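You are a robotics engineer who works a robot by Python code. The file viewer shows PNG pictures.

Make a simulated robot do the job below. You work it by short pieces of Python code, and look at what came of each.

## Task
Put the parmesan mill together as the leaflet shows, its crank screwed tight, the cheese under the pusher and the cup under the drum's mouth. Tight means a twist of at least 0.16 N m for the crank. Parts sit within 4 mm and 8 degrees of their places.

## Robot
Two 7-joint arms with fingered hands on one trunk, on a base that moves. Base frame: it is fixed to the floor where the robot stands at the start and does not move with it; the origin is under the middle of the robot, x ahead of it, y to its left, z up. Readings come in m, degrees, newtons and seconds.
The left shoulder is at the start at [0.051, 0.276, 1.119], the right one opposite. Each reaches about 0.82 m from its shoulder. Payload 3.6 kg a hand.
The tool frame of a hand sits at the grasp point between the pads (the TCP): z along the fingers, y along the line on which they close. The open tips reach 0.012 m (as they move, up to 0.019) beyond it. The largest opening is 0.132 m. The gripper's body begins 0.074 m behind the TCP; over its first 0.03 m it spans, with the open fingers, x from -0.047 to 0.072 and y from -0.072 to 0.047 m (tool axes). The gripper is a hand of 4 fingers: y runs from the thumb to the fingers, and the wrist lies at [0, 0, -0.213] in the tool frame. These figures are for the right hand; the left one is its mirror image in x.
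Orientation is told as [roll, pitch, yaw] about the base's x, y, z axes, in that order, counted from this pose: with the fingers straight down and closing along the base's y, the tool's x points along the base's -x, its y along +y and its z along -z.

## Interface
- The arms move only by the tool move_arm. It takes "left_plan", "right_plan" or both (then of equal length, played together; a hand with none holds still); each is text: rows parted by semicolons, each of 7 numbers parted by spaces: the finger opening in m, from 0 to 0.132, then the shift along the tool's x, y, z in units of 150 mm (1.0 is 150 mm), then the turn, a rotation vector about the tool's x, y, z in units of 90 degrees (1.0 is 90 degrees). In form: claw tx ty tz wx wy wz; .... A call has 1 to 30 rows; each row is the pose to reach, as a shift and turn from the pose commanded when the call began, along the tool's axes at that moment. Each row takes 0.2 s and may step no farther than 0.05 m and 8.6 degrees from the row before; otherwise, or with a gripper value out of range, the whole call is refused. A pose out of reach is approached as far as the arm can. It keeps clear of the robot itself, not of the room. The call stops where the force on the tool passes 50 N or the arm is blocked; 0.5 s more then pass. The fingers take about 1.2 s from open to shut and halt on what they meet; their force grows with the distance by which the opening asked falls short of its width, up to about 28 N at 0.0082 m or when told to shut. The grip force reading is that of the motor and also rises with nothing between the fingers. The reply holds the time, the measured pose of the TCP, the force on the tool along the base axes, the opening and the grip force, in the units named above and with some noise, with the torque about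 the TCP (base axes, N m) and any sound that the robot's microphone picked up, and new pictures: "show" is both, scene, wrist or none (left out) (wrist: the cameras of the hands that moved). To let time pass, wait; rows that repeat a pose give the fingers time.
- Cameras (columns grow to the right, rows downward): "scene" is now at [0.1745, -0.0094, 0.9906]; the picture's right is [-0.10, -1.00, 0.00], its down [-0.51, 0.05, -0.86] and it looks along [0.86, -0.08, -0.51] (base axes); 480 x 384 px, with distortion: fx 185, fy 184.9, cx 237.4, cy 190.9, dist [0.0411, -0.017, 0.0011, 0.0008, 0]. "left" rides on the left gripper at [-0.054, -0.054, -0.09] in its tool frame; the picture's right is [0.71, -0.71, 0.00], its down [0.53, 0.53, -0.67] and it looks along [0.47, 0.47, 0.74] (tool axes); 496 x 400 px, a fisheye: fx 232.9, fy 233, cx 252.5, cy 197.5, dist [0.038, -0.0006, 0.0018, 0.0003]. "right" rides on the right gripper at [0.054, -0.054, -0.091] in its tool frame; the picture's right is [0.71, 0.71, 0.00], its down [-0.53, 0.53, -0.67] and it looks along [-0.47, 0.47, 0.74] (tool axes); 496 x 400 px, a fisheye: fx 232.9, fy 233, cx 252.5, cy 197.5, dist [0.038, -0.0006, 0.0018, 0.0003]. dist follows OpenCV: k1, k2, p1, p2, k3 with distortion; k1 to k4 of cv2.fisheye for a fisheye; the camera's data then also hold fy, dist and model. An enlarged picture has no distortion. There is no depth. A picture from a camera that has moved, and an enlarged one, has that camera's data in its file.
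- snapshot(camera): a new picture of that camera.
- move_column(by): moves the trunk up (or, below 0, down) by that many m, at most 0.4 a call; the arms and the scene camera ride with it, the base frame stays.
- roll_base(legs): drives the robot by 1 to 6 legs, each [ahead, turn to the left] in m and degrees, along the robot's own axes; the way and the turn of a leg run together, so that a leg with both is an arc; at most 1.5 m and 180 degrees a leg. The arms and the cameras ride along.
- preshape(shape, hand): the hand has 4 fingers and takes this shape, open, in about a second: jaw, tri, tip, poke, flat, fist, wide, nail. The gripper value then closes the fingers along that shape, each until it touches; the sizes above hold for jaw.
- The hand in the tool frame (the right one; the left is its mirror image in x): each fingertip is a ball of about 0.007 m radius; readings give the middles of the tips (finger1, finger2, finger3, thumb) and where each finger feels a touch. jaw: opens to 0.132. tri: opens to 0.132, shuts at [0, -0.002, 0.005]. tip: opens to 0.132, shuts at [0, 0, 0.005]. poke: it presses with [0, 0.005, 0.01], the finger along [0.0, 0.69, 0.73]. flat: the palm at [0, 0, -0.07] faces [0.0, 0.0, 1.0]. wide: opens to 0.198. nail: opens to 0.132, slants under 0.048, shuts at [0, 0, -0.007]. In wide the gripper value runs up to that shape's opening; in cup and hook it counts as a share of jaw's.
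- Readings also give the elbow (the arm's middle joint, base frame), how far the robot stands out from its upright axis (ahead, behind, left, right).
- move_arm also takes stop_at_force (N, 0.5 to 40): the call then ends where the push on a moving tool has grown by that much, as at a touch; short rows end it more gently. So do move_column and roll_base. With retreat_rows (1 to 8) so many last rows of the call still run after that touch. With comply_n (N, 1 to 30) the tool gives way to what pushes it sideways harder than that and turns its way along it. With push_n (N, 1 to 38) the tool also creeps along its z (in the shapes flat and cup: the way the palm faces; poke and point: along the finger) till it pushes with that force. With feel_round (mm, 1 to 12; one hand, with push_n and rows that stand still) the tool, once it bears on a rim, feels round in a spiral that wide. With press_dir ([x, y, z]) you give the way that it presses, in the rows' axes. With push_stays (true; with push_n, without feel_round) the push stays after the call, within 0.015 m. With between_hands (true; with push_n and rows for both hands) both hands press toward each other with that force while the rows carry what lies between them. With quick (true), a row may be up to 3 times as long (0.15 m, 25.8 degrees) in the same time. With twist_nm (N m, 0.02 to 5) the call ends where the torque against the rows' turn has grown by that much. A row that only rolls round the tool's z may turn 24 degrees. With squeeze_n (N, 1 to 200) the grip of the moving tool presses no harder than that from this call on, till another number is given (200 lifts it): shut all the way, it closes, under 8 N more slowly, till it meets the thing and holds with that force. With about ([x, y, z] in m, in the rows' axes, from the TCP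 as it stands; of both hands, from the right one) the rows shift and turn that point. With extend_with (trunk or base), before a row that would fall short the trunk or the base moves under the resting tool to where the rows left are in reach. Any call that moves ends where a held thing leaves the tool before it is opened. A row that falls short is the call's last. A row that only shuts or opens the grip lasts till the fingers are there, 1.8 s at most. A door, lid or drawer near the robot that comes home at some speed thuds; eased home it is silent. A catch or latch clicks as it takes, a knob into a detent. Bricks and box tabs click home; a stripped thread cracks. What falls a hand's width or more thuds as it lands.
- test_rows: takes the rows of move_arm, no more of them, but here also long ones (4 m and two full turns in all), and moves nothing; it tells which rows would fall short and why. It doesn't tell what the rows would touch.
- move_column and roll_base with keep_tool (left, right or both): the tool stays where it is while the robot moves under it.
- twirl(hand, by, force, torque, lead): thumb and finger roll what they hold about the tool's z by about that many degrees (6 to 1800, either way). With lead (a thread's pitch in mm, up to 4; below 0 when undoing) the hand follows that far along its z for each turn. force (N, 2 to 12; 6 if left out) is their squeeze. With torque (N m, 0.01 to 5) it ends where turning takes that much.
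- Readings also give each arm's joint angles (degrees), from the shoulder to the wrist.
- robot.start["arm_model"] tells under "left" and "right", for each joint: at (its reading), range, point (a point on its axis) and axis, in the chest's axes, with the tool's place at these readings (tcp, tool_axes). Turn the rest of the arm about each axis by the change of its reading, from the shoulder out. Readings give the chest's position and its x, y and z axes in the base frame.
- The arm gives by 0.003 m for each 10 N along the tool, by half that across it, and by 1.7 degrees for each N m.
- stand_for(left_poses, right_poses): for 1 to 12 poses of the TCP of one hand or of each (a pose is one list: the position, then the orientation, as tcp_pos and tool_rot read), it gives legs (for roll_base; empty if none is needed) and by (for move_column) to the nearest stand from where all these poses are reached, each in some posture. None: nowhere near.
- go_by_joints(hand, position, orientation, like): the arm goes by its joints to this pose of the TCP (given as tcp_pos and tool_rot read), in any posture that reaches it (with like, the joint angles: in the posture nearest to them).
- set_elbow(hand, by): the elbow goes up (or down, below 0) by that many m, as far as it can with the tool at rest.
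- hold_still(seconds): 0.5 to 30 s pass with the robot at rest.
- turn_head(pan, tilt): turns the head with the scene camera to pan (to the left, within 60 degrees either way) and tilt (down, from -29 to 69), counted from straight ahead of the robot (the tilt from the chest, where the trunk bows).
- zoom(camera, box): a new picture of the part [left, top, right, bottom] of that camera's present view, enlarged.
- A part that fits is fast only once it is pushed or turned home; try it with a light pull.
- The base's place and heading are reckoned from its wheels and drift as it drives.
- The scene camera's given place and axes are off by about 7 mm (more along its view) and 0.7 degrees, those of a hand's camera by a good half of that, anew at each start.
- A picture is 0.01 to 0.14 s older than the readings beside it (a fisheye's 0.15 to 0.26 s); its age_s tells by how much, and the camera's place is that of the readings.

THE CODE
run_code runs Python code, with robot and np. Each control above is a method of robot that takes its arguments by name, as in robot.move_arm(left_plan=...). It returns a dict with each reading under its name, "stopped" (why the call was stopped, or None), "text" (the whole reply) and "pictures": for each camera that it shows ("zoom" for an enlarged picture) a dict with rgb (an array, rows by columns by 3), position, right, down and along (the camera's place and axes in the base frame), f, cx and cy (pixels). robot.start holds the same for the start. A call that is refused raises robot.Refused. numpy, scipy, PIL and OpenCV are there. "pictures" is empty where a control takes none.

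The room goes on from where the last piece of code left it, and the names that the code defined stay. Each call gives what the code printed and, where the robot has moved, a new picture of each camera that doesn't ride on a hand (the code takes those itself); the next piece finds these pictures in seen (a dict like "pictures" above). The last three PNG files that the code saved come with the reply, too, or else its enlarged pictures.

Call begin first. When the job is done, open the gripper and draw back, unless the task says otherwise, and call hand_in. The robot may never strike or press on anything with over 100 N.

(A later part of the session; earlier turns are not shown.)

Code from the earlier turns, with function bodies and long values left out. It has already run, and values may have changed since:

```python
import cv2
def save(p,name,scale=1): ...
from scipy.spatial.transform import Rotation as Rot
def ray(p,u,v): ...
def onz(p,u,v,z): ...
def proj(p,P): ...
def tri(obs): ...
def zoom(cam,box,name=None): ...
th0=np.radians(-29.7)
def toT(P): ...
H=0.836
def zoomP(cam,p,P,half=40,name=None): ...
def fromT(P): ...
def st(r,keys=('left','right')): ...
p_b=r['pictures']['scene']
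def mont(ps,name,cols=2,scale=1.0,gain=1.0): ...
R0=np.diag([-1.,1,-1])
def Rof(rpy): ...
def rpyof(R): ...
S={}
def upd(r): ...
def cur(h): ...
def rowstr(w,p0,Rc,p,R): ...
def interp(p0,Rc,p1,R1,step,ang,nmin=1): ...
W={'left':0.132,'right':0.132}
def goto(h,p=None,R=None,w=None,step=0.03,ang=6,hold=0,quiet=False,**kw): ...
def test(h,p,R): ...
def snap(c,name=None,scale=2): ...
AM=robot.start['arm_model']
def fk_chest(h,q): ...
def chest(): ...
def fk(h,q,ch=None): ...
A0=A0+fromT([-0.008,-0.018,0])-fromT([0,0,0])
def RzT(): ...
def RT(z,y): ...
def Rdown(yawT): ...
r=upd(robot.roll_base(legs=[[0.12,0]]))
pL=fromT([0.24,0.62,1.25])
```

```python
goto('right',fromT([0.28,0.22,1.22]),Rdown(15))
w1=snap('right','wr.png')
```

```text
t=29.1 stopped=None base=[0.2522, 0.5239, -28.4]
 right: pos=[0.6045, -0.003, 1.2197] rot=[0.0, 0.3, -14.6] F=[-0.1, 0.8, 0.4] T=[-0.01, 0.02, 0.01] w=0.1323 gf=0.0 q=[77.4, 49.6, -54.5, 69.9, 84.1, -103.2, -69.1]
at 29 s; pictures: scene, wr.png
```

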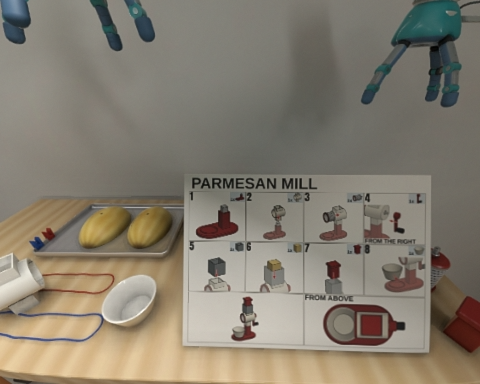

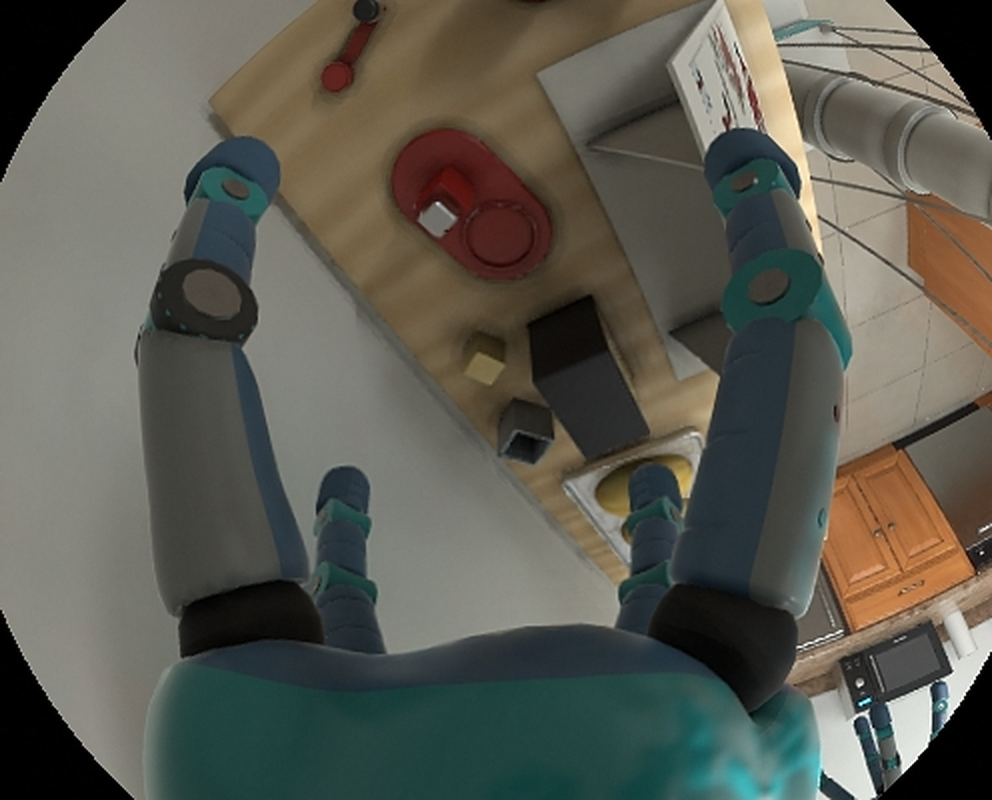

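```python
zb1=zoom('right',[215,135,335,240],'z1.png')
zb2=zoom('right',[180,50,300,150],'z2.png')
goto('right',fromT([0.27,0.40,1.22]),Rdown(25))
w2=snap('right','wr.png')
```

```text
t=30.7 stopped=None base=[0.2522, 0.5239, -28.4]
 right: pos=[0.6885, 0.1596, 1.2203] rot=[-0.4, -0.1, -4.9] F=[0.2, 0.3, 1.1] T=[0.0, -0.01, -0.01] w=0.1323 gf=0.1 q=[85.4, 27.5, -56.7, 62.4, 81.0, -103.2, -63.4]
at 31 s; pictures: scene, z1.png, z2.png, wr.png
```

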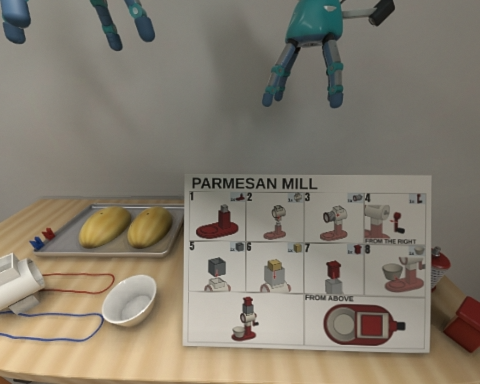

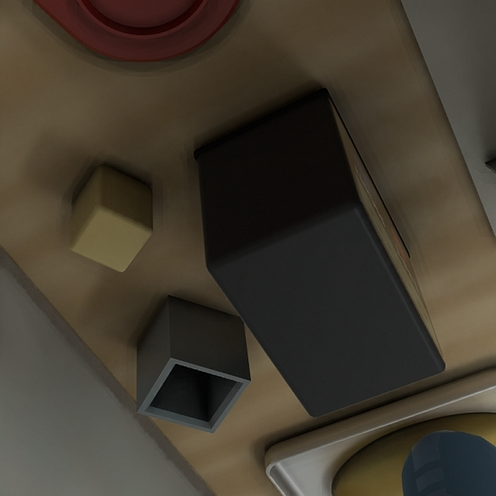

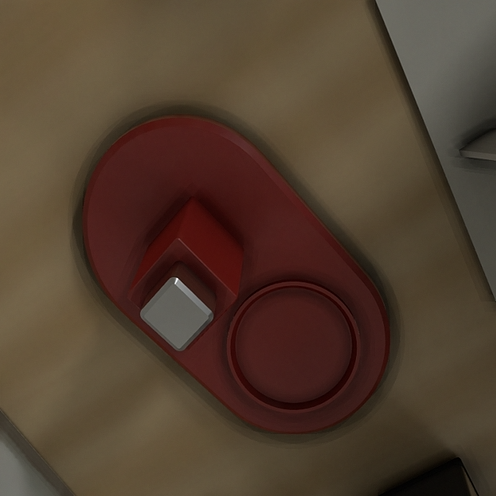

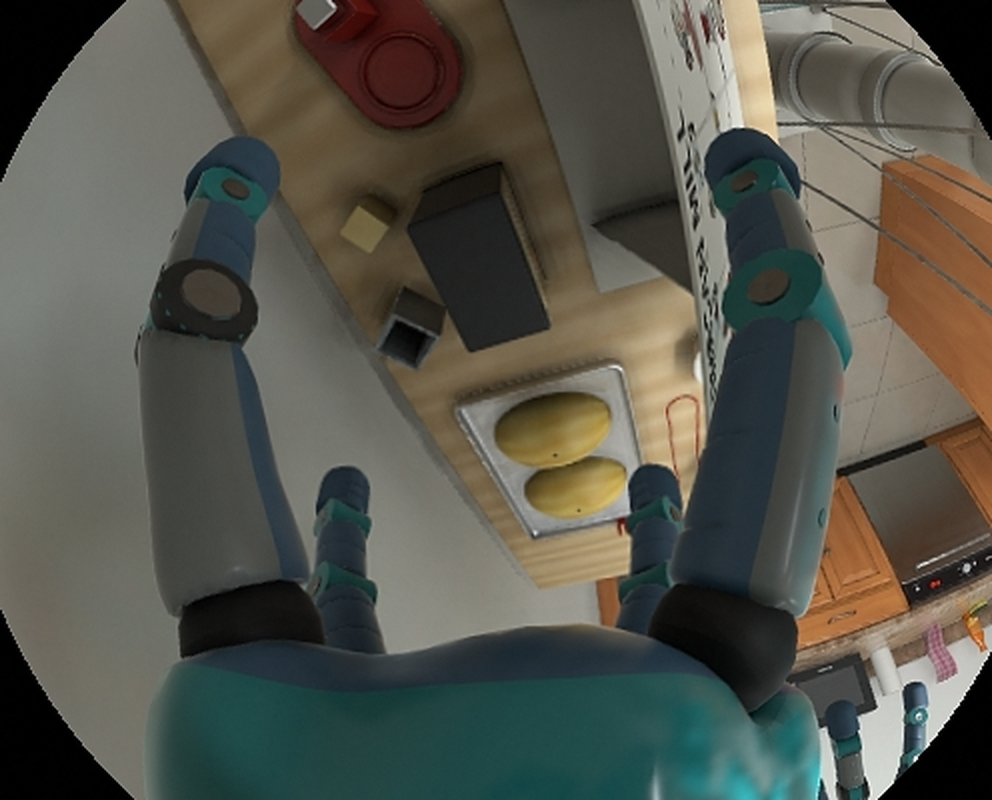

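```python
zc1=zoom('right',[160,70,290,190],'z1.png')
zc2=zoom('right',[135,0,245,80],'z2.png')
```

```text
at 31 s; pictures: z1.png, z2.png
```

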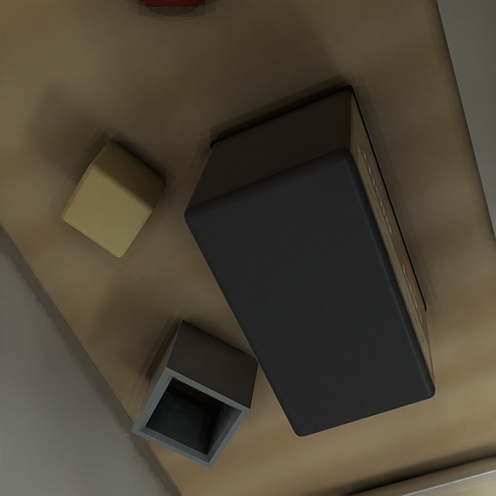

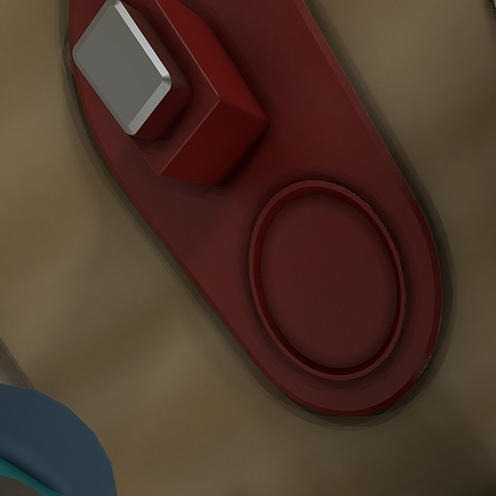

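```python
def T3(*obs):
    X,e=tri(obs); return toT(X),np.round(np.array(e)*1000,1)
print('box top'); 
for a,b in [((207,267),(184,214)),((359,204),(349,149)),((446,370),(436,396)),((314,417),(300,436))]: print(T3((zb1,*a),(zc1,*b)))
print('box bot',T3((zb1,327,89),(zc1,352,86)),T3((zb1,195,153),(zc1,211,143)))
print('chute top')
for a,b in [((171,358),(165,369)),((251,380),(250,408)),((213,432),(211,467)),((137,412),(132,432))]: print(T3((zb1,*a),(zc1,*b)))
print('chute bot',T3((zb1,169,295),(zc1,184,320)),T3((zb1,243,318),(zc1,258,360)))
print('cheese top')
for a,b in [((99,206),(94,165)),((153,229),(153,208)),((122,272),(119,259)),((69,249),(61,216))]: print(T3((zb1,*a),(zc1,*b)))
print('peg top')
for a,b in [((176,277),(118,0)),((213,314),(172,80)),((178,351),(131,136)),((139,314),(72,58))]: print(T3((zb2,*a),(zc2,*b)))
print('post top',T3((zb2,217,293),(zc2,219,97)))
print('ring',T3((zb2,294,346),(zc2,327,281)))
print('table corner',toT(onz(w1,208/2,103/2,H)),'back edge',toT(onz(w2,535/2,585/2,H)),toT(onz(w2,200/2,50/2,H)))
print('tray',toT(onz(w2,455/2,405/2,H+.015)),toT(onz(w2,620/2,362/2,H+.015)))
print('leafbase',toT(onz(w2,600/2,293/2,H)),toT(onz(w1,537/2,75/2,H)))
```

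```text
box top
(array([0.372, 0.435, 0.95 ]), array([1.3, 1.3]))
(array([0.288, 0.434, 0.952]), array([1.1, 1.1]))
(array([0.29 , 0.577, 0.946]), array([1.5, 1.5]))
(array([0.371, 0.574, 0.948]), array([1.7, 1.7]))
box bot (array([0.288, 0.436, 0.84 ]), array([1.6, 1.6])) (array([0.374, 0.435, 0.842]), array([1.9, 1.9]))
chute top
(array([0.445, 0.529, 0.901]), array([2.4, 2.4]))
(array([0.409, 0.574, 0.901]), array([1.8, 1.8]))
(array([0.455, 0.609, 0.901]), array([1.9, 1.9]))
(array([0.491, 0.565, 0.9  ]), array([1.9, 1.9]))
chute bot (array([0.445, 0.53 , 0.84 ]), array([1.6, 1.6])) (array([0.411, 0.575, 0.84 ]), array([2.1, 2.1]))
cheese top
(array([0.427, 0.414, 0.884]), array([1.3, 1.3]))
(array([0.409, 0.445, 0.882]), array([1.6, 1.6]))
(array([0.442, 0.464, 0.884]), array([1.9, 1.9]))
(array([0.458, 0.43 , 0.887]), array([1.3, 1.3]))
peg top
(array([0.35 , 0.232, 0.945]), array([1.3, 1.3]))
(array([0.345, 0.253, 0.946]), array([1.2, 1.2]))
(array([0.367, 0.259, 0.945]), array([0.9, 0.9]))
(array([0.373, 0.237, 0.945]), array([1.4, 1.4]))
post top (array([0.344, 0.255, 0.911]), array([2.1, 2.1]))
ring (array([0.34 , 0.314, 0.856]), array([1.9, 1.9]))
table corner [0.518 0.018 0.836] back edge [0.539 1.319 0.836] [0.524 0.186 0.836]
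tray [0.462 0.713 0.851] [0.235 0.717 0.851]
leafbase [0.236 0.619 0.836] [0.229 0.193 0.836]
at 31 s; pictures: none, as the robot has not moved
```

```python
wl=snap('left','wl.png')
r=upd(robot.turn_head(pan=45,tilt=42)); p_c=r['pictures']['scene']
zh=zoomP('scene',p_c,fromT([0.10,0.98,0.89]),42,'z1.png')
zs=zoom('right',[370,0,495,160],'z2.png')
```

```text
at 32 s; pictures: scene, wl.png, z1.png, z2.png
```

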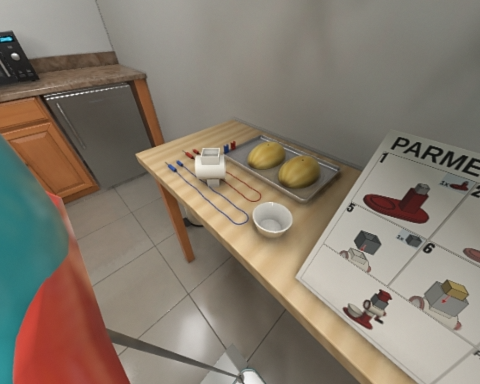

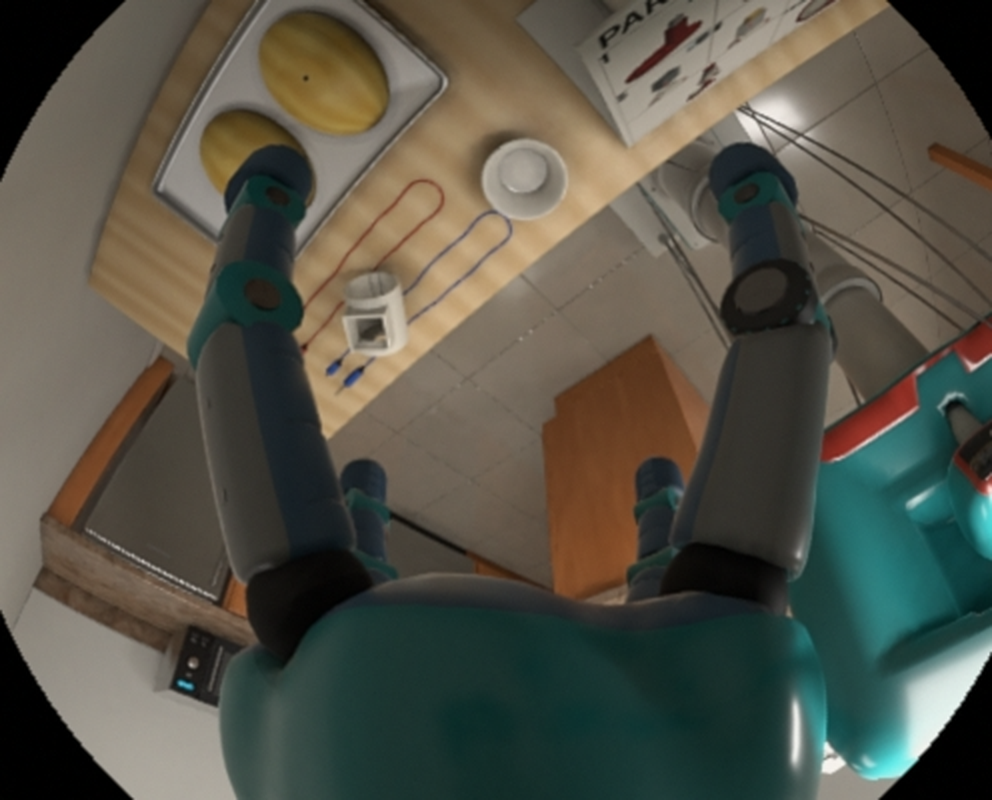

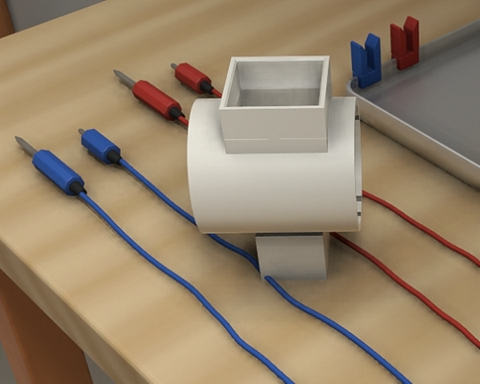

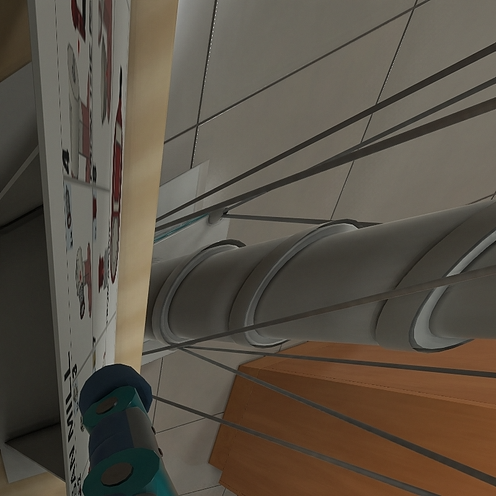

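```python
goto('right',fromT([0.20,0.22,1.26]),Rdown(0))
r=upd(robot.roll_base(legs=[[-0.27,0]])); st(r,())
r=upd(robot.turn_head(pan=0,tilt=28)); p_d=r['pictures']['scene']
print(toT([*S['robot x, y, heading'][:2],0]),toT(cur('left')[0]),toT(cur('right')[0]))
CAM={'left':np.array([-0.054,-0.054,-0.09]),'right':np.array([0.054,-0.054,-0.091])}
# camera axes in tool frame from a picture
def camtool(h,p,pos=None,R=None):
    if pos is None: pos,R=cur(h)
    C=np.stack([p['right'],p['down'],p['along']],1)
    return R.T@(np.array(p['position'])-pos),R.T@C
upd(robot.hold_still(seconds=0.5))
CT={}
for h in('left','right'):
    CT[h]=camtool(h,snap(h)); print(h,CT[h][0].round(4),CT[h][1].round(3))
zl=zoom('scene',[185,130,360,290],'z1.png')
```

```text
t=34.0 stopped=None base=[0.2522, 0.5239, -28.4]
 right: pos=[0.5329, 0.0338, 1.2615] rot=[0.2, 0.4, -29.7] F=[0.0, -0.3, 0.5] T=[0.02, -0.05, -0.01] w=0.1323 gf=0.0 q=[78.1, 63.5, -55.6, 94.3, 96.0, -103.7, -40.4]
t=36.5 stopped=None base=[0.0115, 0.6521, -27.9]
[-0.56   0.496  0.   ] [-0.113  0.69   1.294] [-0.072  0.212  1.26 ]
left [-0.0539 -0.0537 -0.0892] [[ 0.707  0.526  0.472]
 [-0.707  0.525  0.474]
 [ 0.001 -0.669  0.743]]
right [ 0.0539 -0.0532 -0.0903] [[ 0.706 -0.526 -0.473]
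 [ 0.708  0.523  0.474]
 [-0.002 -0.67   0.742]]
at 39 s; pictures: scene, z1.png
```

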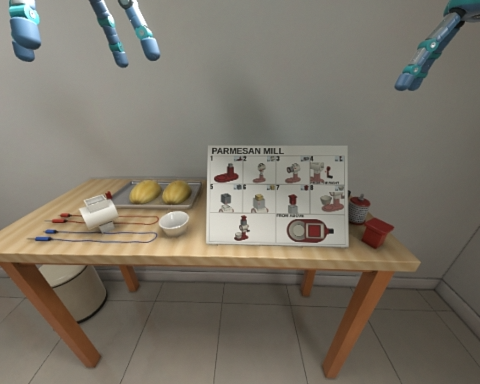

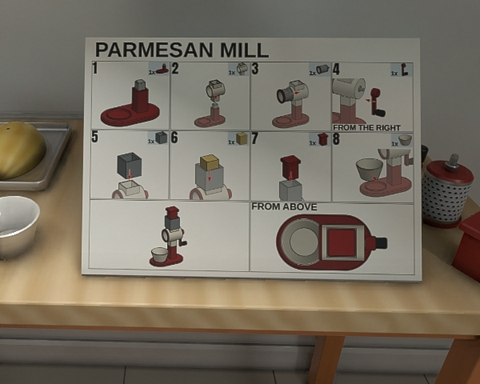

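```python
Lc=np.array([0.10,0.39,0.98])
def lookpose(h,az,el,roll,d=0.22):
    z=np.array([np.cos(np.radians(el))*np.cos(np.radians(az)),np.cos(np.radians(el))*np.sin(np.radians(az)),-np.sin(np.radians(el))])
    R=RT(z,[0,1,0])@Rot.from_euler('z',roll,degrees=True).as_matrix()
    return fromT(Lc-d*z),R
def reach(h,p,R):
    p0,Rc=cur(h)
    path=interp(p0,Rc,np.array(p,float),R,0.05,10)
    t=robot.test_rows(**{h+'_plan':'; '.join(rowstr(W[h],p0,Rc,a,b) for a,b in path)})['text']
    return t.startswith('every row'),t
CAL={'left':[],'right':[]}
def calrun(h,lst):
    for a in lst:
        p,R=lookpose(h,*a)
        ok,t=reach(h,p,R)
        if not ok: print(a,t[:250]); continue
        r=goto(h,p,R,step=0.04,ang=8,quiet=True)
        upd(robot.hold_still(seconds=0.5))
        CAL[h].append((snap(h),cur(h))); print(a,r['stopped'],S[h+'_joint angles'])
calrun('right',[(20,35,0),(20,35,60),(25,35,120),(45,30,90),(40,45,30),(20,30,-60),(5,45,-110),(0,20,-30),(35,15,0),(0,35,80,0.26)])
mont([c[0] for c in CAL['right']],'a.png',cols=4,scale=0.6)
```

```text
(20, 35, 0) None [42.9, 57.1, -61.4, 127.5, 13.1, -62.5, -8.4]
(20, 35, 60) None [27.0, 46.4, -41.5, 127.2, 15.0, -67.1, 31.4]
(25, 35, 120) None [14.6, 32.1, -21.0, 124.5, 23.2, -67.2, 64.5]
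(45, 30, 90) None [19.0, 56.7, -28.0, 108.3, 69.4, -34.4, 14.2]
(40, 45, 30) None [41.9, 60.2, -42.2, 110.3, 62.0, -52.4, -14.5]
(20, 30, -60) None [44.4, 59.2, -71.3, 128.6, -1.0, -60.2, -57.6]
(5, 45, -110) None [77.2, 47.3, -84.1, 120.3, 34.3, -78.5, -100.7]
(0, 20, -30) None [38.0, 31.7, -78.2, 117.3, -27.8, -91.4, -29.3]
(35, 15, 0) None [18.0, 61.9, -54.0, 110.4, -51.7, -16.4, 28.2]
(0, 35, 80, 0.26) None [26.1, 16.7, -45.4, 129.2, -14.8, -101.5, 41.4]
at 65 s; pictures: scene, a.png
```

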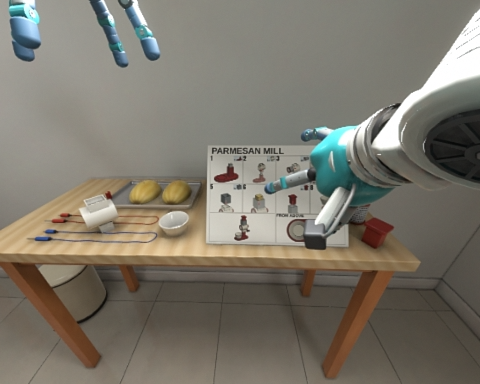

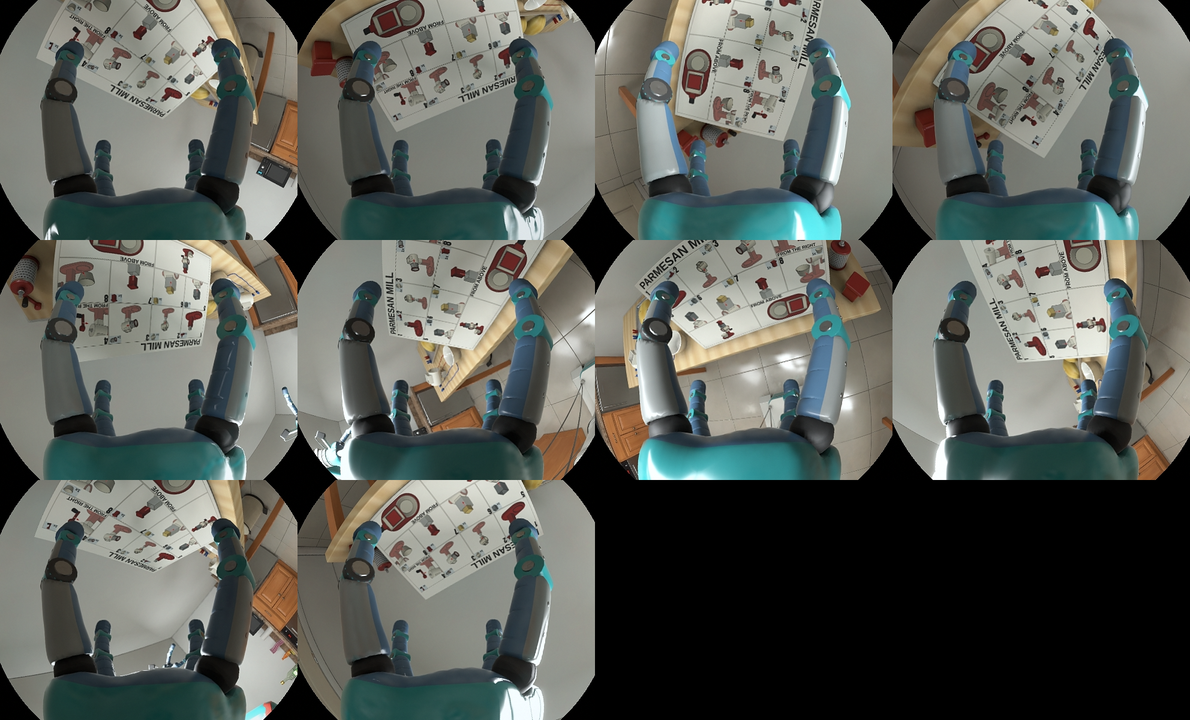

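```python
goto('right',fromT([-0.15,0.08,1.22]),RT([0.5,0,-1],[0,1,0]),step=0.04,ang=8)
calrun('left',[(-5,40,0),(-20,35,-60),(-20,35,-120),(-40,30,-90),(-40,45,-30),(-20,30,60),(-5,45,110),(0,20,30),(-35,15,0),(0,35,-80,0.26)])
goto('left',fromT([-0.15,0.72,1.22]),RT([0.5,0,-1],[0,1,0]),step=0.04,ang=8)
mont([c[0] for c in CAL['left']],'a.png',cols=4,scale=0.6)
```

```text
t=68.4 stopped=None base=[0.0116, 0.652, -27.9]
 right: pos=[0.1612, 0.0886, 1.2213] rot=[-0.2, -26.5, -29.8] F=[-0.3, -0.1, 0.3] T=[-0.01, -0.02, 0.0] w=0.1323 gf=0.0 q=[12.9, 76.4, 7.1, 128.7, 73.3, -93.8, -49.0]
(-5, 40, 0) None [87.8, 5.0, -88.8, 86.5, -145.5, 81.7, 16.3]
(-20, 35, -60) None [73.6, 20.3, -84.9, 103.2, -164.2, 73.7, 71.8]
(-20, 35, -120) None [72.5, 19.7, -84.1, 102.6, -164.2, 74.0, 131.1]
(-40, 30, -90) left hand would fall short: row 2, 3, 4 (row 2: joint 5 at its end (1 is at the shoulder); short by 0.013 m and 6.0 degrees; another posture of the arm reaches the last pose; with extend_with the robot looks for a place from which the rows are in rea
(-40, 45, -30) None [106.9, 28.7, -117.2, 96.2, -140.0, 24.2, 63.7]
(-20, 30, 60) None [108.4, 6.7, -124.7, 103.2, -159.1, 63.6, 2.5]
(-5, 45, 110) None [110.4, 4.5, -109.1, 85.0, -122.1, 59.4, -77.7]
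(0, 20, 30) left hand would fall short: row 8 (row 8: the arm would meet the robot's body; short by 0.014 m and 12.0 degrees; the last pose is in reach with the trunk moved by -0.05 m; with extend_with the robot looks for a place from which the rows are in reach
(-35, 15, 0) left hand would fall short: row 6, 7, 8, 9, 10, 11 (row 6: joint 5 at its end (1 is at the shoulder); short by 0.007 m and 5.0 degrees; another posture of the arm reaches the last pose; with extend_with the robot looks for a place from which the rows
(0, 35, -80, 0.26) left hand would fall short: row 10, 11, 12, 13, 14, 15, 16, 17, 18 (row 10: the arm would meet the robot's body; short by 0.003 m and 7.0 degrees; another posture of the arm reaches the last pose; with extend_with the robot looks for a place from whi
t=90.8 stopped=None base=[0.0117, 0.652, -27.9]
 left: pos=[0.4781, 0.6452, 1.2205] rot=[0.2, -26.7, -29.9] F=[0.6, -0.1, 0.6] T=[0.02, 0.0, 0.02] w=0.1318 gf=0.0 q=[101.2, 70.6, -92.0, 134.3, -105.6, 70.1, -2.6]
at 91 s; pictures: scene, a.png
```

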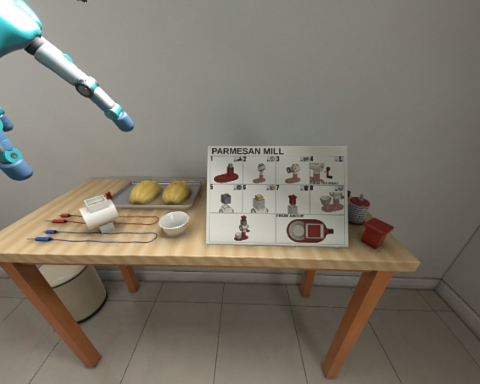

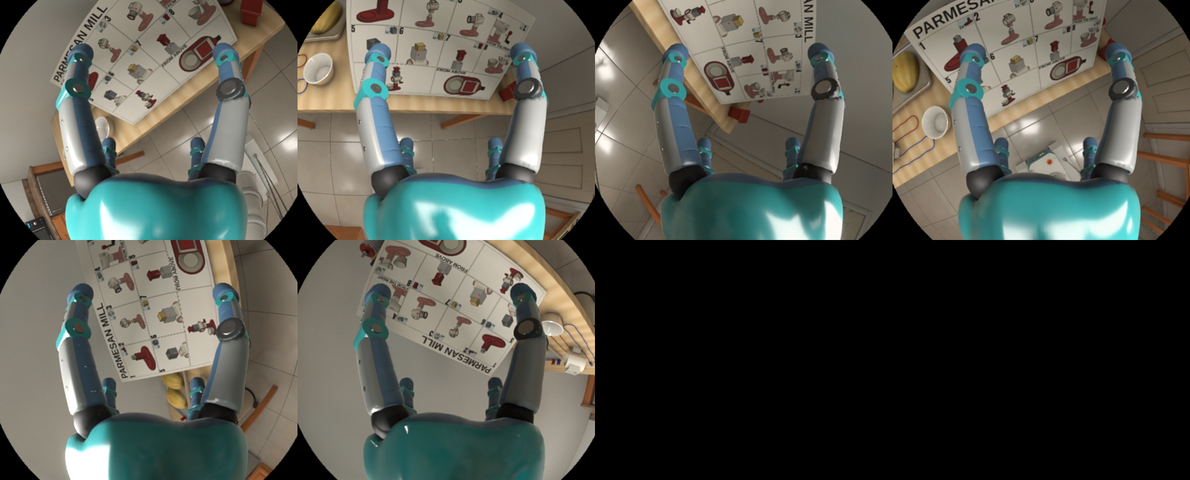

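```python
CAL['scene']=[]
for pan,tilt in [(-12,28),(-40,20),(20,40),(-12,55),(-12,5)]:
    r=upd(robot.turn_head(pan=pan,tilt=tilt)); upd(robot.hold_still(seconds=0.5)); p=snap('scene')
    uv=proj(p,[fromT(x) for x in [[0.04,0.17,0.84],[0.04,0.62,0.84],[0.18,0.17,1.12],[0.18,0.62,1.12]]])
    lo=np.maximum(uv.min(0)-8,0);hi=np.minimum(uv.max(0)+8,[479,383])
    CAL['scene'].append((zoom('scene',[*lo,*hi]),p))
Po=fromT([0.04,0.63,0.835]); e1=RzT()@np.array([0,-1.,0]); e2=RzT()@np.array([0.135,0,0.275]); e2/=np.linalg.norm(e2)
res=0.0007; NW,NH=int(0.48/res),int(0.33/res)
gx,gy=np.meshgrid(np.arange(NW),np.arange(NH))
def planeP(x,y): return Po+np.outer(x*res,e1)+np.outer((NH-y)*res,e2)
GP=planeP(gx.ravel(),gy.ravel())
def rect(p):
    uv=proj(p,GP).reshape(NH,NW,2).astype(np.float32)
    return cv2.remap(p['rgb'],uv[...,0],uv[...,1],cv2.INTER_CUBIC)
views=[('scene',c[0],c[1]) for c in CAL['scene']]+[(h,c[0],c[0]) for h in('left','right') for c in CAL[h]]
rects=[rect(v[1]) for v in views]
mont([{'rgb':x} for x in rects],'a.png',cols=5,scale=0.35)
```

```text
at 100 s; pictures: scene, a.png
```

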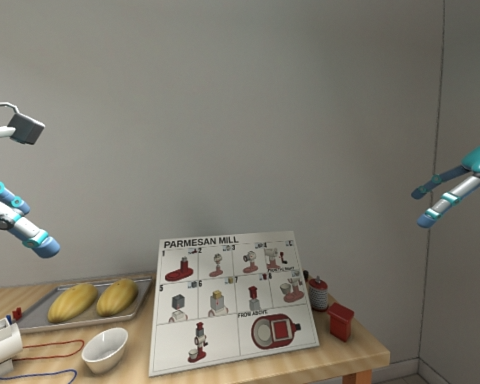

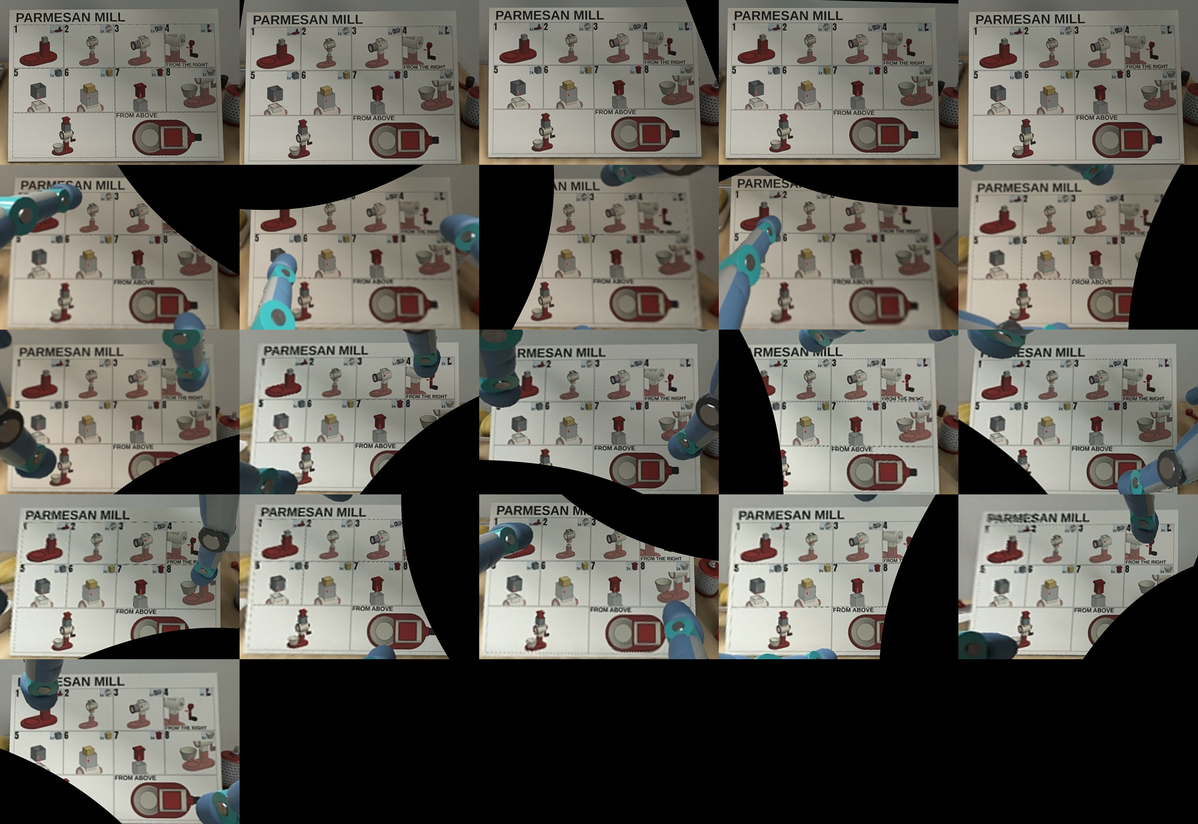

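```python
from scipy.optimize import least_squares
gr=[cv2.cvtColor(x,cv2.COLOR_RGB2GRAY) for x in rects]
ref=cv2.GaussianBlur(gr[0],(0,0),1.2)
mask=np.zeros_like(ref); mask[45:440,60:610]=255
cs=cv2.goodFeaturesToTrack(ref,120,0.02,22,mask=mask,blockSize=9).reshape(-1,2).astype(int)
def match(g,ref,cs,hw=18,sr=45,thr=0.85):
    out={}
    for i,(x,y) in enumerate(cs):
        T=ref[y-hw:y+hw+1,x-hw:x+hw+1]
        x0,y0=max(0,x-hw-sr),max(0,y-hw-sr)
        Sx=g[y0:y+hw+sr+1,x0:x+hw+sr+1]
        c=cv2.matchTemplate(Sx,T,cv2.TM_CCOEFF_NORMED); _,m,_,(a,b)=cv2.minMaxLoc(c)
        if m<thr or a==0 or b==0 or a==c.shape[1]-1 or b==c.shape[0]-1: continue
        dx=0.5*(c[b,a-1]-c[b,a+1])/(c[b,a-1]-2*c[b,a]+c[b,a+1]); dy=0.5*(c[b-1,a]-c[b+1,a])/(c[b-1,a]-2*c[b,a]+c[b+1,a])
        out[i]=(x0+a+hw+dx,y0+b+hw+dy)
    ids=list(out)
    Hh,inl=cv2.findHomography(cs[ids].astype(float),np.array([out[i] for i in ids]),cv2.RANSAC,1.5)
    return {i:out[i] for i,k in zip(ids,inl.ravel()) if k}
OB=[]
for vi,g in enumerate(gr):
    m=match(cv2.GaussianBlur(g,(0,0),1.0),ref,cs); print(len(m),end=' ')
    ids=np.array(list(m)); xy=np.array([m[i] for i in ids]); P=planeP(xy[:,0],xy[:,1])
    pf=views[vi][2]; C=np.stack([pf['right'],pf['down'],pf['along']],1)
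    pz_=views[vi][1]
    d=(P-pz_['position'])@C; d/=np.linalg.norm(d,axis=1)[:,None]
    OB.append((views[vi][0],np.array(pz_['position']),C,ids,d))
names=['scene','left','right']; n0=np.cross(e1,e2); X0=planeP(cs[:,0].astype(float),cs[:,1].astype(float))
def resid(x,ret=False):
    cam={n:x[6*k:6*k+6] for k,n in enumerate(names)}; pl=x[18:21]; ab=x[21:].reshape(-1,2)
    X=X0+np.outer(ab[:,0],e1)+np.outer(ab[:,1],e2)+np.outer(pl[0]+pl[1]*((X0-Po)@e1)+pl[2]*((X0-Po)@e2),n0)
    out=[]
    for n,o,C,ids,d in OB:
        C2=C@Rot.from_rotvec(cam[n][3:]).as_matrix(); o2=o+C@cam[n][:3]
        v=(X[ids]-o2)@C2; L=np.linalg.norm(v,axis=1)[:,None]
        out.append(((v/L-d)*L*1000))
    if ret: return out
    return np.concatenate([o.ravel() for o in out]+[x[:18]*np.tile([100,100,100,60,60,60],3)])
sol=least_squares(resid,np.zeros(21+2*len(cs)),loss='soft_l1',f_scale=1.0,x_scale=0.01)
for k,n in enumerate(names): print('\n',n,(sol.x[6*k:6*k+3]*1000).round(1),np.degrees(sol.x[6*k+3:6*k+6]).round(2))
for o,ob in zip(resid(sol.x,True),OB): print(ob[0],o.mean(0).round(2),np.sqrt((o**2).sum(1).mean()).round(2))
```

```text
108 107 108 108 107 75 79 81 81 89 85 87 96 84 90 90 79 82 84 81 87 
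 scene [-9.3  3.4  8.8] [-0.14  0.45  0.62]

 left [-2.3  2.4 -3.7] [-0.   -0.03  0.48]

 right [2.5 1.7 4.4] [0.35 0.06 0.58]
scene [-0.06 -0.09 -0.  ] 0.2
scene [ 0.1   0.2  -0.01] 0.3
scene [-0.01 -0.14 -0.01] 0.22
scene [0.16 0.04 0.02] 0.24
scene [-0.19 -0.01  0.  ] 0.29
left [-0.72 -0.04  0.08] 0.89
left [ 0.68 -0.06 -0.1 ] 0.77
left [ 0.4  -0.62 -0.4 ] 0.93
left [-0.2   0.25  0.01] 0.57
left [-0.35  0.03  0.09] 0.5
left [0.14 0.36 0.27] 0.63
right [0.12 0.73 0.28] 0.85
right [0.1  0.17 0.09] 0.31
right [-0.37  0.24  0.15] 0.58
right [-0.87  0.17  0.15] 0.99
right [ 0.95 -0.49 -0.18] 1.14
right [ 1.09 -0.37 -0.23] 1.31
right [0.62 0.14 0.13] 0.74
right [-1.06 -0.13 -0.18] 1.15
right [ 0.02  0.13 -0.01] 0.38
right [-0.46 -0.65 -0.25] 0.9
at 100 s; pictures: none, as the robot has not moved
```

```python
CORR={n:sol.x[6*k:6*k+6].copy() for k,n in enumerate(names)}
print(zb1['along'],w1['along'],zb1['f'],zb1['cx'],zb1['cy'],zb1['position'],w1['position'])
def fix(p,cam,full=None):
    if p.get('fixed'): return p
    f=p if full is None else full
    C=np.stack([f['right'],f['down'],f['along']],1).astype(float)
    D=C@Rot.from_rotvec(CORR[cam][3:]).as_matrix()@C.T
    q=dict(p); q['position']=np.array(p['position'])+C@CORR[cam][:3]
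    for k in('right','down','along'): q[k]=D@np.array(p[k])
    q['fixed']=True; q['raw']=p
    return q
LAST={}
def snap(c,name=None,scale=2):
    p=fix(robot.snapshot(camera=c)['pictures'][c],c); LAST[c]=p
    if name: save(p,name,scale)
    return p
def zoom(cam,box,name=None):
    full=robot.snapshot(camera=cam)['pictures'][cam]
    z=fix(robot.zoom(camera=cam,box=[int(round(b)) for b in box])['pictures']['zoom'],cam,full)
    if name: save(z,name)
    return z
def zoomP(cam,P,half=40,name=None):
    p=snap(cam); u,v=proj(p,P)[0]; h,w=p['rgb'].shape[:2]
    hv=half*(0.8 if cam=='scene' else 1)
    u=np.clip(u,half,w-half); v=np.clip(v,hv,h-hv)
    return zoom(cam,[u-half,v-hv,u+half,v+hv],name)
# redo earlier measurements with correction
zb1f,zc1f,zb2f,zc2f=fix(zb1,'right',w1),fix(zc1,'right',w2),fix(zb2,'right',w1),fix(zc2,'right',w2)
print('box top'); 
for a,b in [((207,267),(184,214)),((359,204),(349,149)),((446,370),(436,396)),((314,417),(300,436))]: print(T3((zb1f,*a),(zc1f,*b)))
print('box bot',T3((zb1f,327,89),(zc1f,352,86)),T3((zb1f,195,153),(zc1f,211,143)))
print('chute top')
for a,b in [((171,358),(165,369)),((251,380),(250,408)),((213,432),(211,467)),((137,412),(132,432))]: print(T3((zb1f,*a),(zc1f,*b)))
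print('chute bot',T3((zb1f,169,295),(zc1f,184,320)),T3((zb1f,243,318),(zc1f,258,360)))
print('cheese top')
for a,b in [((99,206),(94,165)),((153,229),(153,208)),((122,272),(119,259)),((69,249),(61,216))]: print(T3((zb1f,*a),(zc1f,*b)))
print('peg top')
for a,b in [((176,277),(118,0)),((213,314),(172,80)),((178,351),(131,136)),((139,314),(72,58))]: print(T3((zb2f,*a),(zc2f,*b)))
print('post top',T3((zb2f,217,293),(zc2f,219,97)))
print('ring',T3((zb2f,294,346),(zc2f,327,281)))
```

```text
[ 0.5727  0.3396 -0.7462] [ 0.5727  0.3396 -0.7462] 915.1 151.4 290.7 [ 0.5413 -0.0418  1.3097] [ 0.5413 -0.0418  1.3097]
box top
(array([0.369, 0.438, 0.946]), array([0.5, 0.5]))
(array([0.286, 0.437, 0.95 ]), array([0.2, 0.2]))
(array([0.288, 0.579, 0.943]), array([0.6, 0.6]))
(array([0.37 , 0.577, 0.945]), array([0.8, 0.8]))
box bot (array([0.285, 0.438, 0.838]), array([0.7, 0.7])) (array([0.37 , 0.437, 0.84 ]), array([1., 1.]))
chute top
(array([0.442, 0.532, 0.897]), array([1.6, 1.6]))
(array([0.407, 0.576, 0.897]), array([1., 1.]))
(array([0.453, 0.611, 0.896]), array([1., 1.]))
(array([0.488, 0.567, 0.895]), array([1.1, 1.1]))
chute bot (array([0.442, 0.532, 0.836]), array([0.8, 0.8])) (array([0.407, 0.577, 0.837]), array([1.2, 1.2]))
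cheese top
(array([0.423, 0.416, 0.881]), array([0.4, 0.4]))
(array([0.406, 0.448, 0.879]), array([0.8, 0.8]))
(array([0.439, 0.466, 0.88 ]), array([1., 1.]))
(array([0.455, 0.432, 0.883]), array([0.5, 0.5]))
peg top
(array([0.345, 0.235, 0.944]), array([0.4, 0.4]))
(array([0.34 , 0.256, 0.944]), array([0.3, 0.3]))
(array([0.363, 0.262, 0.943]), array([0.1, 0.1]))
(array([0.369, 0.24 , 0.943]), array([0.6, 0.6]))
post top (array([0.339, 0.258, 0.909]), array([2.9, 2.9]))
ring (array([0.336, 0.317, 0.855]), array([1., 1.]))
at 100 s; pictures: none, as the robot has not moved
```

```python
def baseT():
    b=S['robot x, y, heading']; t=toT([b[0],b[1],0]); return np.array([t[0],t[1],b[2]-np.degrees(th0)])
def wrap(a): return (a+180)%360-180
def drive_to(x,y,hd,back=False):
    b=baseT(); d=np.array([x,y])-b[:2]; a=np.degrees(np.arctan2(d[1],d[0])); L=np.linalg.norm(d)
    if back: a=wrap(a+180); L=-L
    legs=[[0,float(wrap(a-b[2]))],[float(L),0],[0,float(wrap(hd-a))]]
    legs=[l for l in legs if abs(l[0])>0.003 or abs(l[1])>0.4]
    r=upd(robot.roll_base(legs=legs)); print(legs,r['stopped'],baseT()); return r
goto('right',fromT([-0.15,0.15,1.26]),Rdown(0),step=0.04,ang=8)
goto('left',fromT([-0.15,0.75,1.28]),Rdown(0),step=0.04,ang=8)
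r=drive_to(-0.33,0.98,20)
r=upd(robot.turn_head(pan=-18,tilt=50)); upd(robot.hold_still(seconds=0.5))
ph=snap('scene')
zh1=zoomP('scene',fromT([0.10,0.99,0.89]),42,'z1.png')
print(toT(cur('right')[0]),toT(cur('left')[0]))
```

```text
t=101.7 stopped=None base=[0.0116, 0.652, -27.9]
 right: pos=[0.1956, 0.1495, 1.2591] rot=[-0.3, 0.1, -29.7] F=[0.2, -0.4, -0.4] T=[0.01, -0.02, 0.03] w=0.1323 gf=0.1 q=[55.6, 72.6, -29.3, 112.5, 95.5, -112.8, -37.5]
t=102.8 stopped=None base=[0.0116, 0.652, -27.9]
 left: pos=[0.4945, 0.6711, 1.2811] rot=[-0.4, 0.4, -29.5] F=[0.1, -0.5, -0.2] T=[0.01, -0.03, 0.02] w=0.1318 gf=0.1 q=[105.5, 69.6, -88.4, 109.3, -66.8, 85.0, -33.0]
[[0, 62.7826239426368], [0.5358693870711407, 0], [0, -44.582623942636786]] None [-0.338  0.976 20.4  ]
[0.153 0.777 1.26 ] [-0.034  1.349  1.28 ]
at 113 s; pictures: scene, z1.png
```

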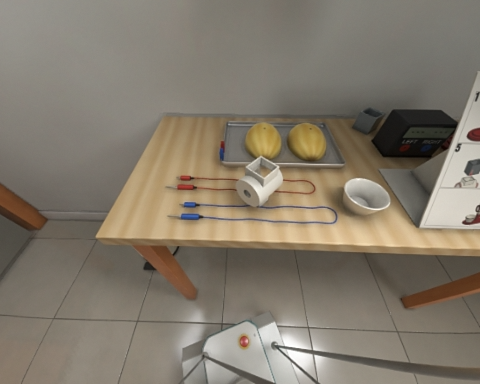

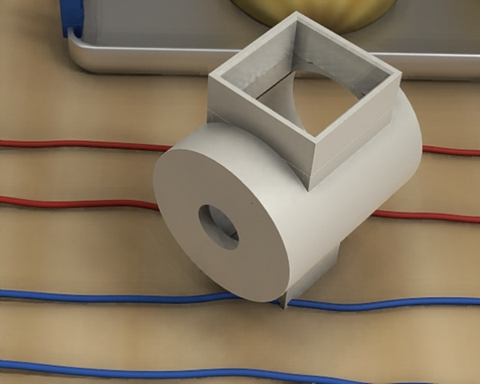

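```python
for uv in [(209,75),(296,12),(402,73),(317,142)]: print(toT(onz(zh1,*uv,0.95)))
print(toT(onz(zh1,285,307,0.836)))
goto('right',fromT([0.10,0.96,1.10]),Rdown(40))
upd(robot.hold_still(seconds=0.5))
w3=snap('right','wr.png')
zh2=zoomP('right',fromT([0.11,0.98,0.92]),60,'z1.png')
```

```text
[0.103 1.004 0.95 ]
[0.14 0.97 0.95]
[0.106 0.933 0.95 ]
[0.07  0.967 0.95 ]
[0.08  0.968 0.836]
t=115.7 stopped=None base=[0.4421, 0.9592, -9.3]
 right: pos=[0.8167, 0.7287, 1.0994] rot=[0.1, 0.1, 10.4] F=[0.2, -0.1, -0.3] T=[0.01, -0.01, 0.04] w=0.1323 gf=0.1 q=[62.5, 45.0, -60.4, 109.5, 76.5, -95.5, -37.1]
at 116 s; pictures: scene, wr.png, z1.png
```

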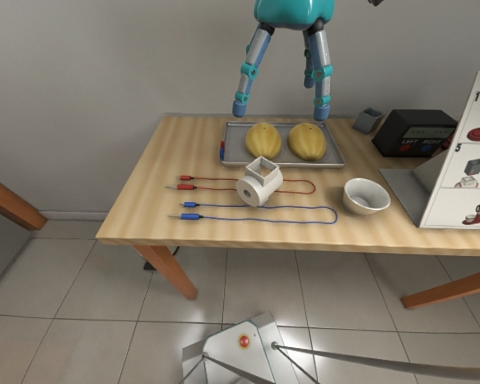

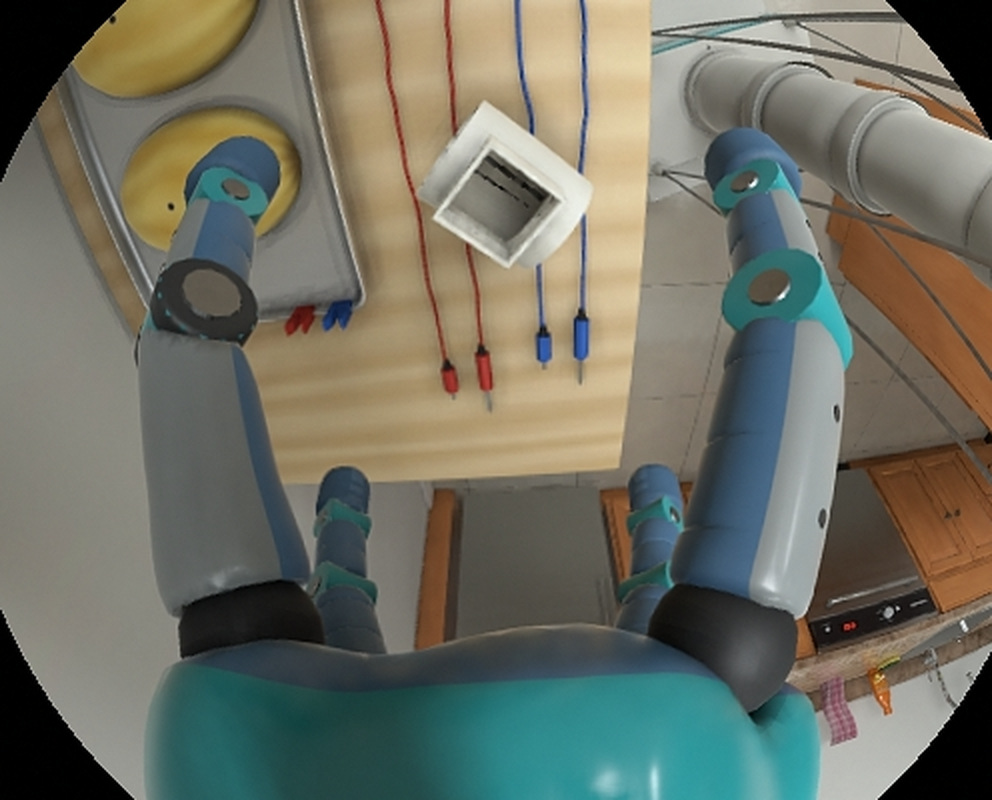

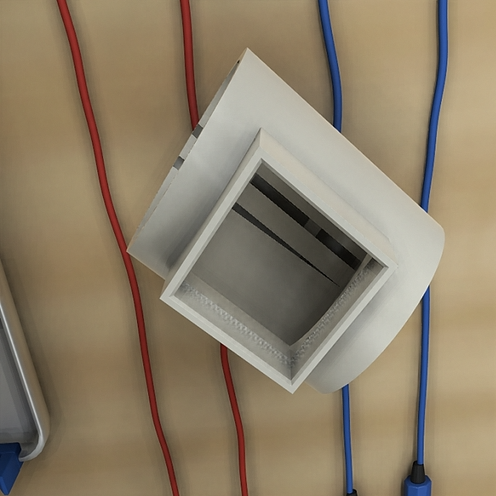

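```python
def toTf(P):
    P=np.array(P)-A0; return RzT().T@P
def TT(*obs):
    X,e=tri(obs); X=toTf(X); print(X.round(4),np.round(np.array(e)*1000,1)); return X
def square(cs):
    cs=np.array(cs); c=cs.mean(0); a=[];L=[]
    for i in range(4):
        d=cs[(i+1)%4]-cs[i]; a.append(np.arctan2(d[1],d[0])); L.append(np.linalg.norm(d))
    yaw=np.degrees(np.angle(np.mean(np.exp(4j*np.array(a))))/4)
    print('centre',c.round(4),'yaw',round(yaw,1),'sides',np.round(L,4)); return c,yaw
cs_=[TT((zh1,*a),(zh2,*b)) for a,b in [((296,12),(160,298)),((209,75),(292,393)),((317,142),(393,268)),((402,73),(259,150))]]
hc,hyaw=square(cs_)
print('collar bottom corner'); TT((zh1,308,190),(zh2,397,262))
# closed end hole centre and mouth
print(toT(onz(zh2,247,48,0.90)),toT(onz(zh2,444,233,0.90)),toT(onz(zh2,127,251,0.92)))
print(toT(onz(ph,96,237,H)),toT(onz(ph,163,115,H)),toT(onz(ph,478,249,H)),toT(onz(ph,419,227,H+.003)))
def chestT(x,y,hd,z):
    return fromT([x,y,z]),Rot.from_euler('z',th0+np.radians(hd)).as_matrix()
def ik(h,p,R,ch=None,q0=None,wq=0.02):
    lim=np.array(AM[h]['range']); q0=np.clip(np.array(S[h+'_joint angles'] if q0 is None else q0,float),lim[:,0]+1.1,lim[:,1]-1.1)
    def f(q):
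        a,B,o=fk(h,q,ch)
        return np.concatenate([(a-p)*1000,np.degrees(Rot.from_matrix(B@R.T).as_rotvec())*3,wq*(q-q0)])
    s=least_squares(f,q0,bounds=(lim[:,0]+1,lim[:,1]-1))
    a,B,o=fk(h,s.x,ch)
    return s.x,np.linalg.norm(s.fun[:6]),o
for yaw in (-165,-75,15,105,195):
    q,e,o=ik('right',fromT([0.354,0.248,1.06]),Rdown(yaw),chestT(-0.17,0.34,10,1.347),q0=[77,50,-54,70,84,-103,np.clip(-54-yaw,-170,170)])
    print(yaw,q.round(0),round(e,1),toT(o[3]))
```

```text
[0.1361 0.9712 0.9535] [0.6 0.6]
[0.0998 1.0049 0.9537] [0.6 0.6]
[0.0672 0.9685 0.9538] [1.1 1.1]
[0.1023 0.9352 0.9539] [1.1 1.1]
centre [0.1013 0.97   0.9537] yaw -42.9 sides [0.0495 0.0489 0.0484 0.0494]
collar bottom corner
[0.0631 0.9715 0.9347] [3. 3.]
[0.105 0.92  0.9  ] [0.044 0.978 0.9  ] [0.15  0.967 0.92 ]
[-0.005  1.329  0.836] [0.525 1.331 0.836] [-0.013  0.517  0.836] [0.034 0.613 0.839]
-165 [ 63.  39. -60.  85.  73. -92. 140.] 0.0 [ 2.060e-01 -1.000e-03  1.271e+00]
-75 [ 63.  39. -60.  85.  73. -92.  50.] 0.0 [ 2.060e-01 -1.000e-03  1.271e+00]
15 [ 63.  39. -60.  85.  73. -92. -40.] 0.0 [ 2.060e-01 -1.000e-03  1.271e+00]
105 [  63.   39.  -60.   85.   73.  -92. -130.] 0.0 [ 2.060e-01 -1.000e-03  1.271e+00]
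195 [ 118.   29. -146.  106.   81.  -17. -171.] 58.3 [0.194 0.117 1.509]
at 116 s; pictures: none, as the robot has not moved
```

```python
for w in (0.05,0.075):
    r=goto('right',fromT([hc[0],hc[1],1.02]),Rdown(hyaw),w=w,hold=3)
    print(r['right_fingertips'])
upd(robot.hold_still(seconds=0.5))
w4=snap('right','wr.png')
zh3=zoomP('right',fromT([hc[0],hc[1],0.94]),70,'z1.png')
```

```text
t=119.6 stopped=None base=[0.4421, 0.9592, -9.3]
 right: pos=[0.819, 0.7372, 1.0201] rot=[-0.2, 0.1, -72.8] F=[-0.4, -0.5, 0.7] T=[-0.02, -0.01, 0.0] w=0.049 gf=0.0 q=[49.8, 37.1, -56.9, 103.6, 62.0, -95.8, 40.5]
[[0.031, -0.0003, 0.0056], [-0.0003, 0.0309, 0.0046], [-0.0314, -0.0001, 0.005], [0.0, -0.0322, 0.005]]
t=120.5 stopped=None base=[0.4421, 0.9592, -9.3]
 right: pos=[0.8201, 0.7356, 1.0204] rot=[0.3, -0.2, -72.3] F=[0.4, 0.0, -0.7] T=[-0.03, 0.03, 0.03] w=0.0741 gf=0.0 q=[50.0, 37.1, -57.1, 103.5, 61.7, -95.7, 39.9]
[[0.0435, -0.0005, 0.0052], [-0.0001, 0.0449, 0.0052], [-0.0437, -0.0005, 0.0046], [-0.0001, -0.0449, 0.0054]]
at 121 s; pictures: scene, wr.png, z1.png
```

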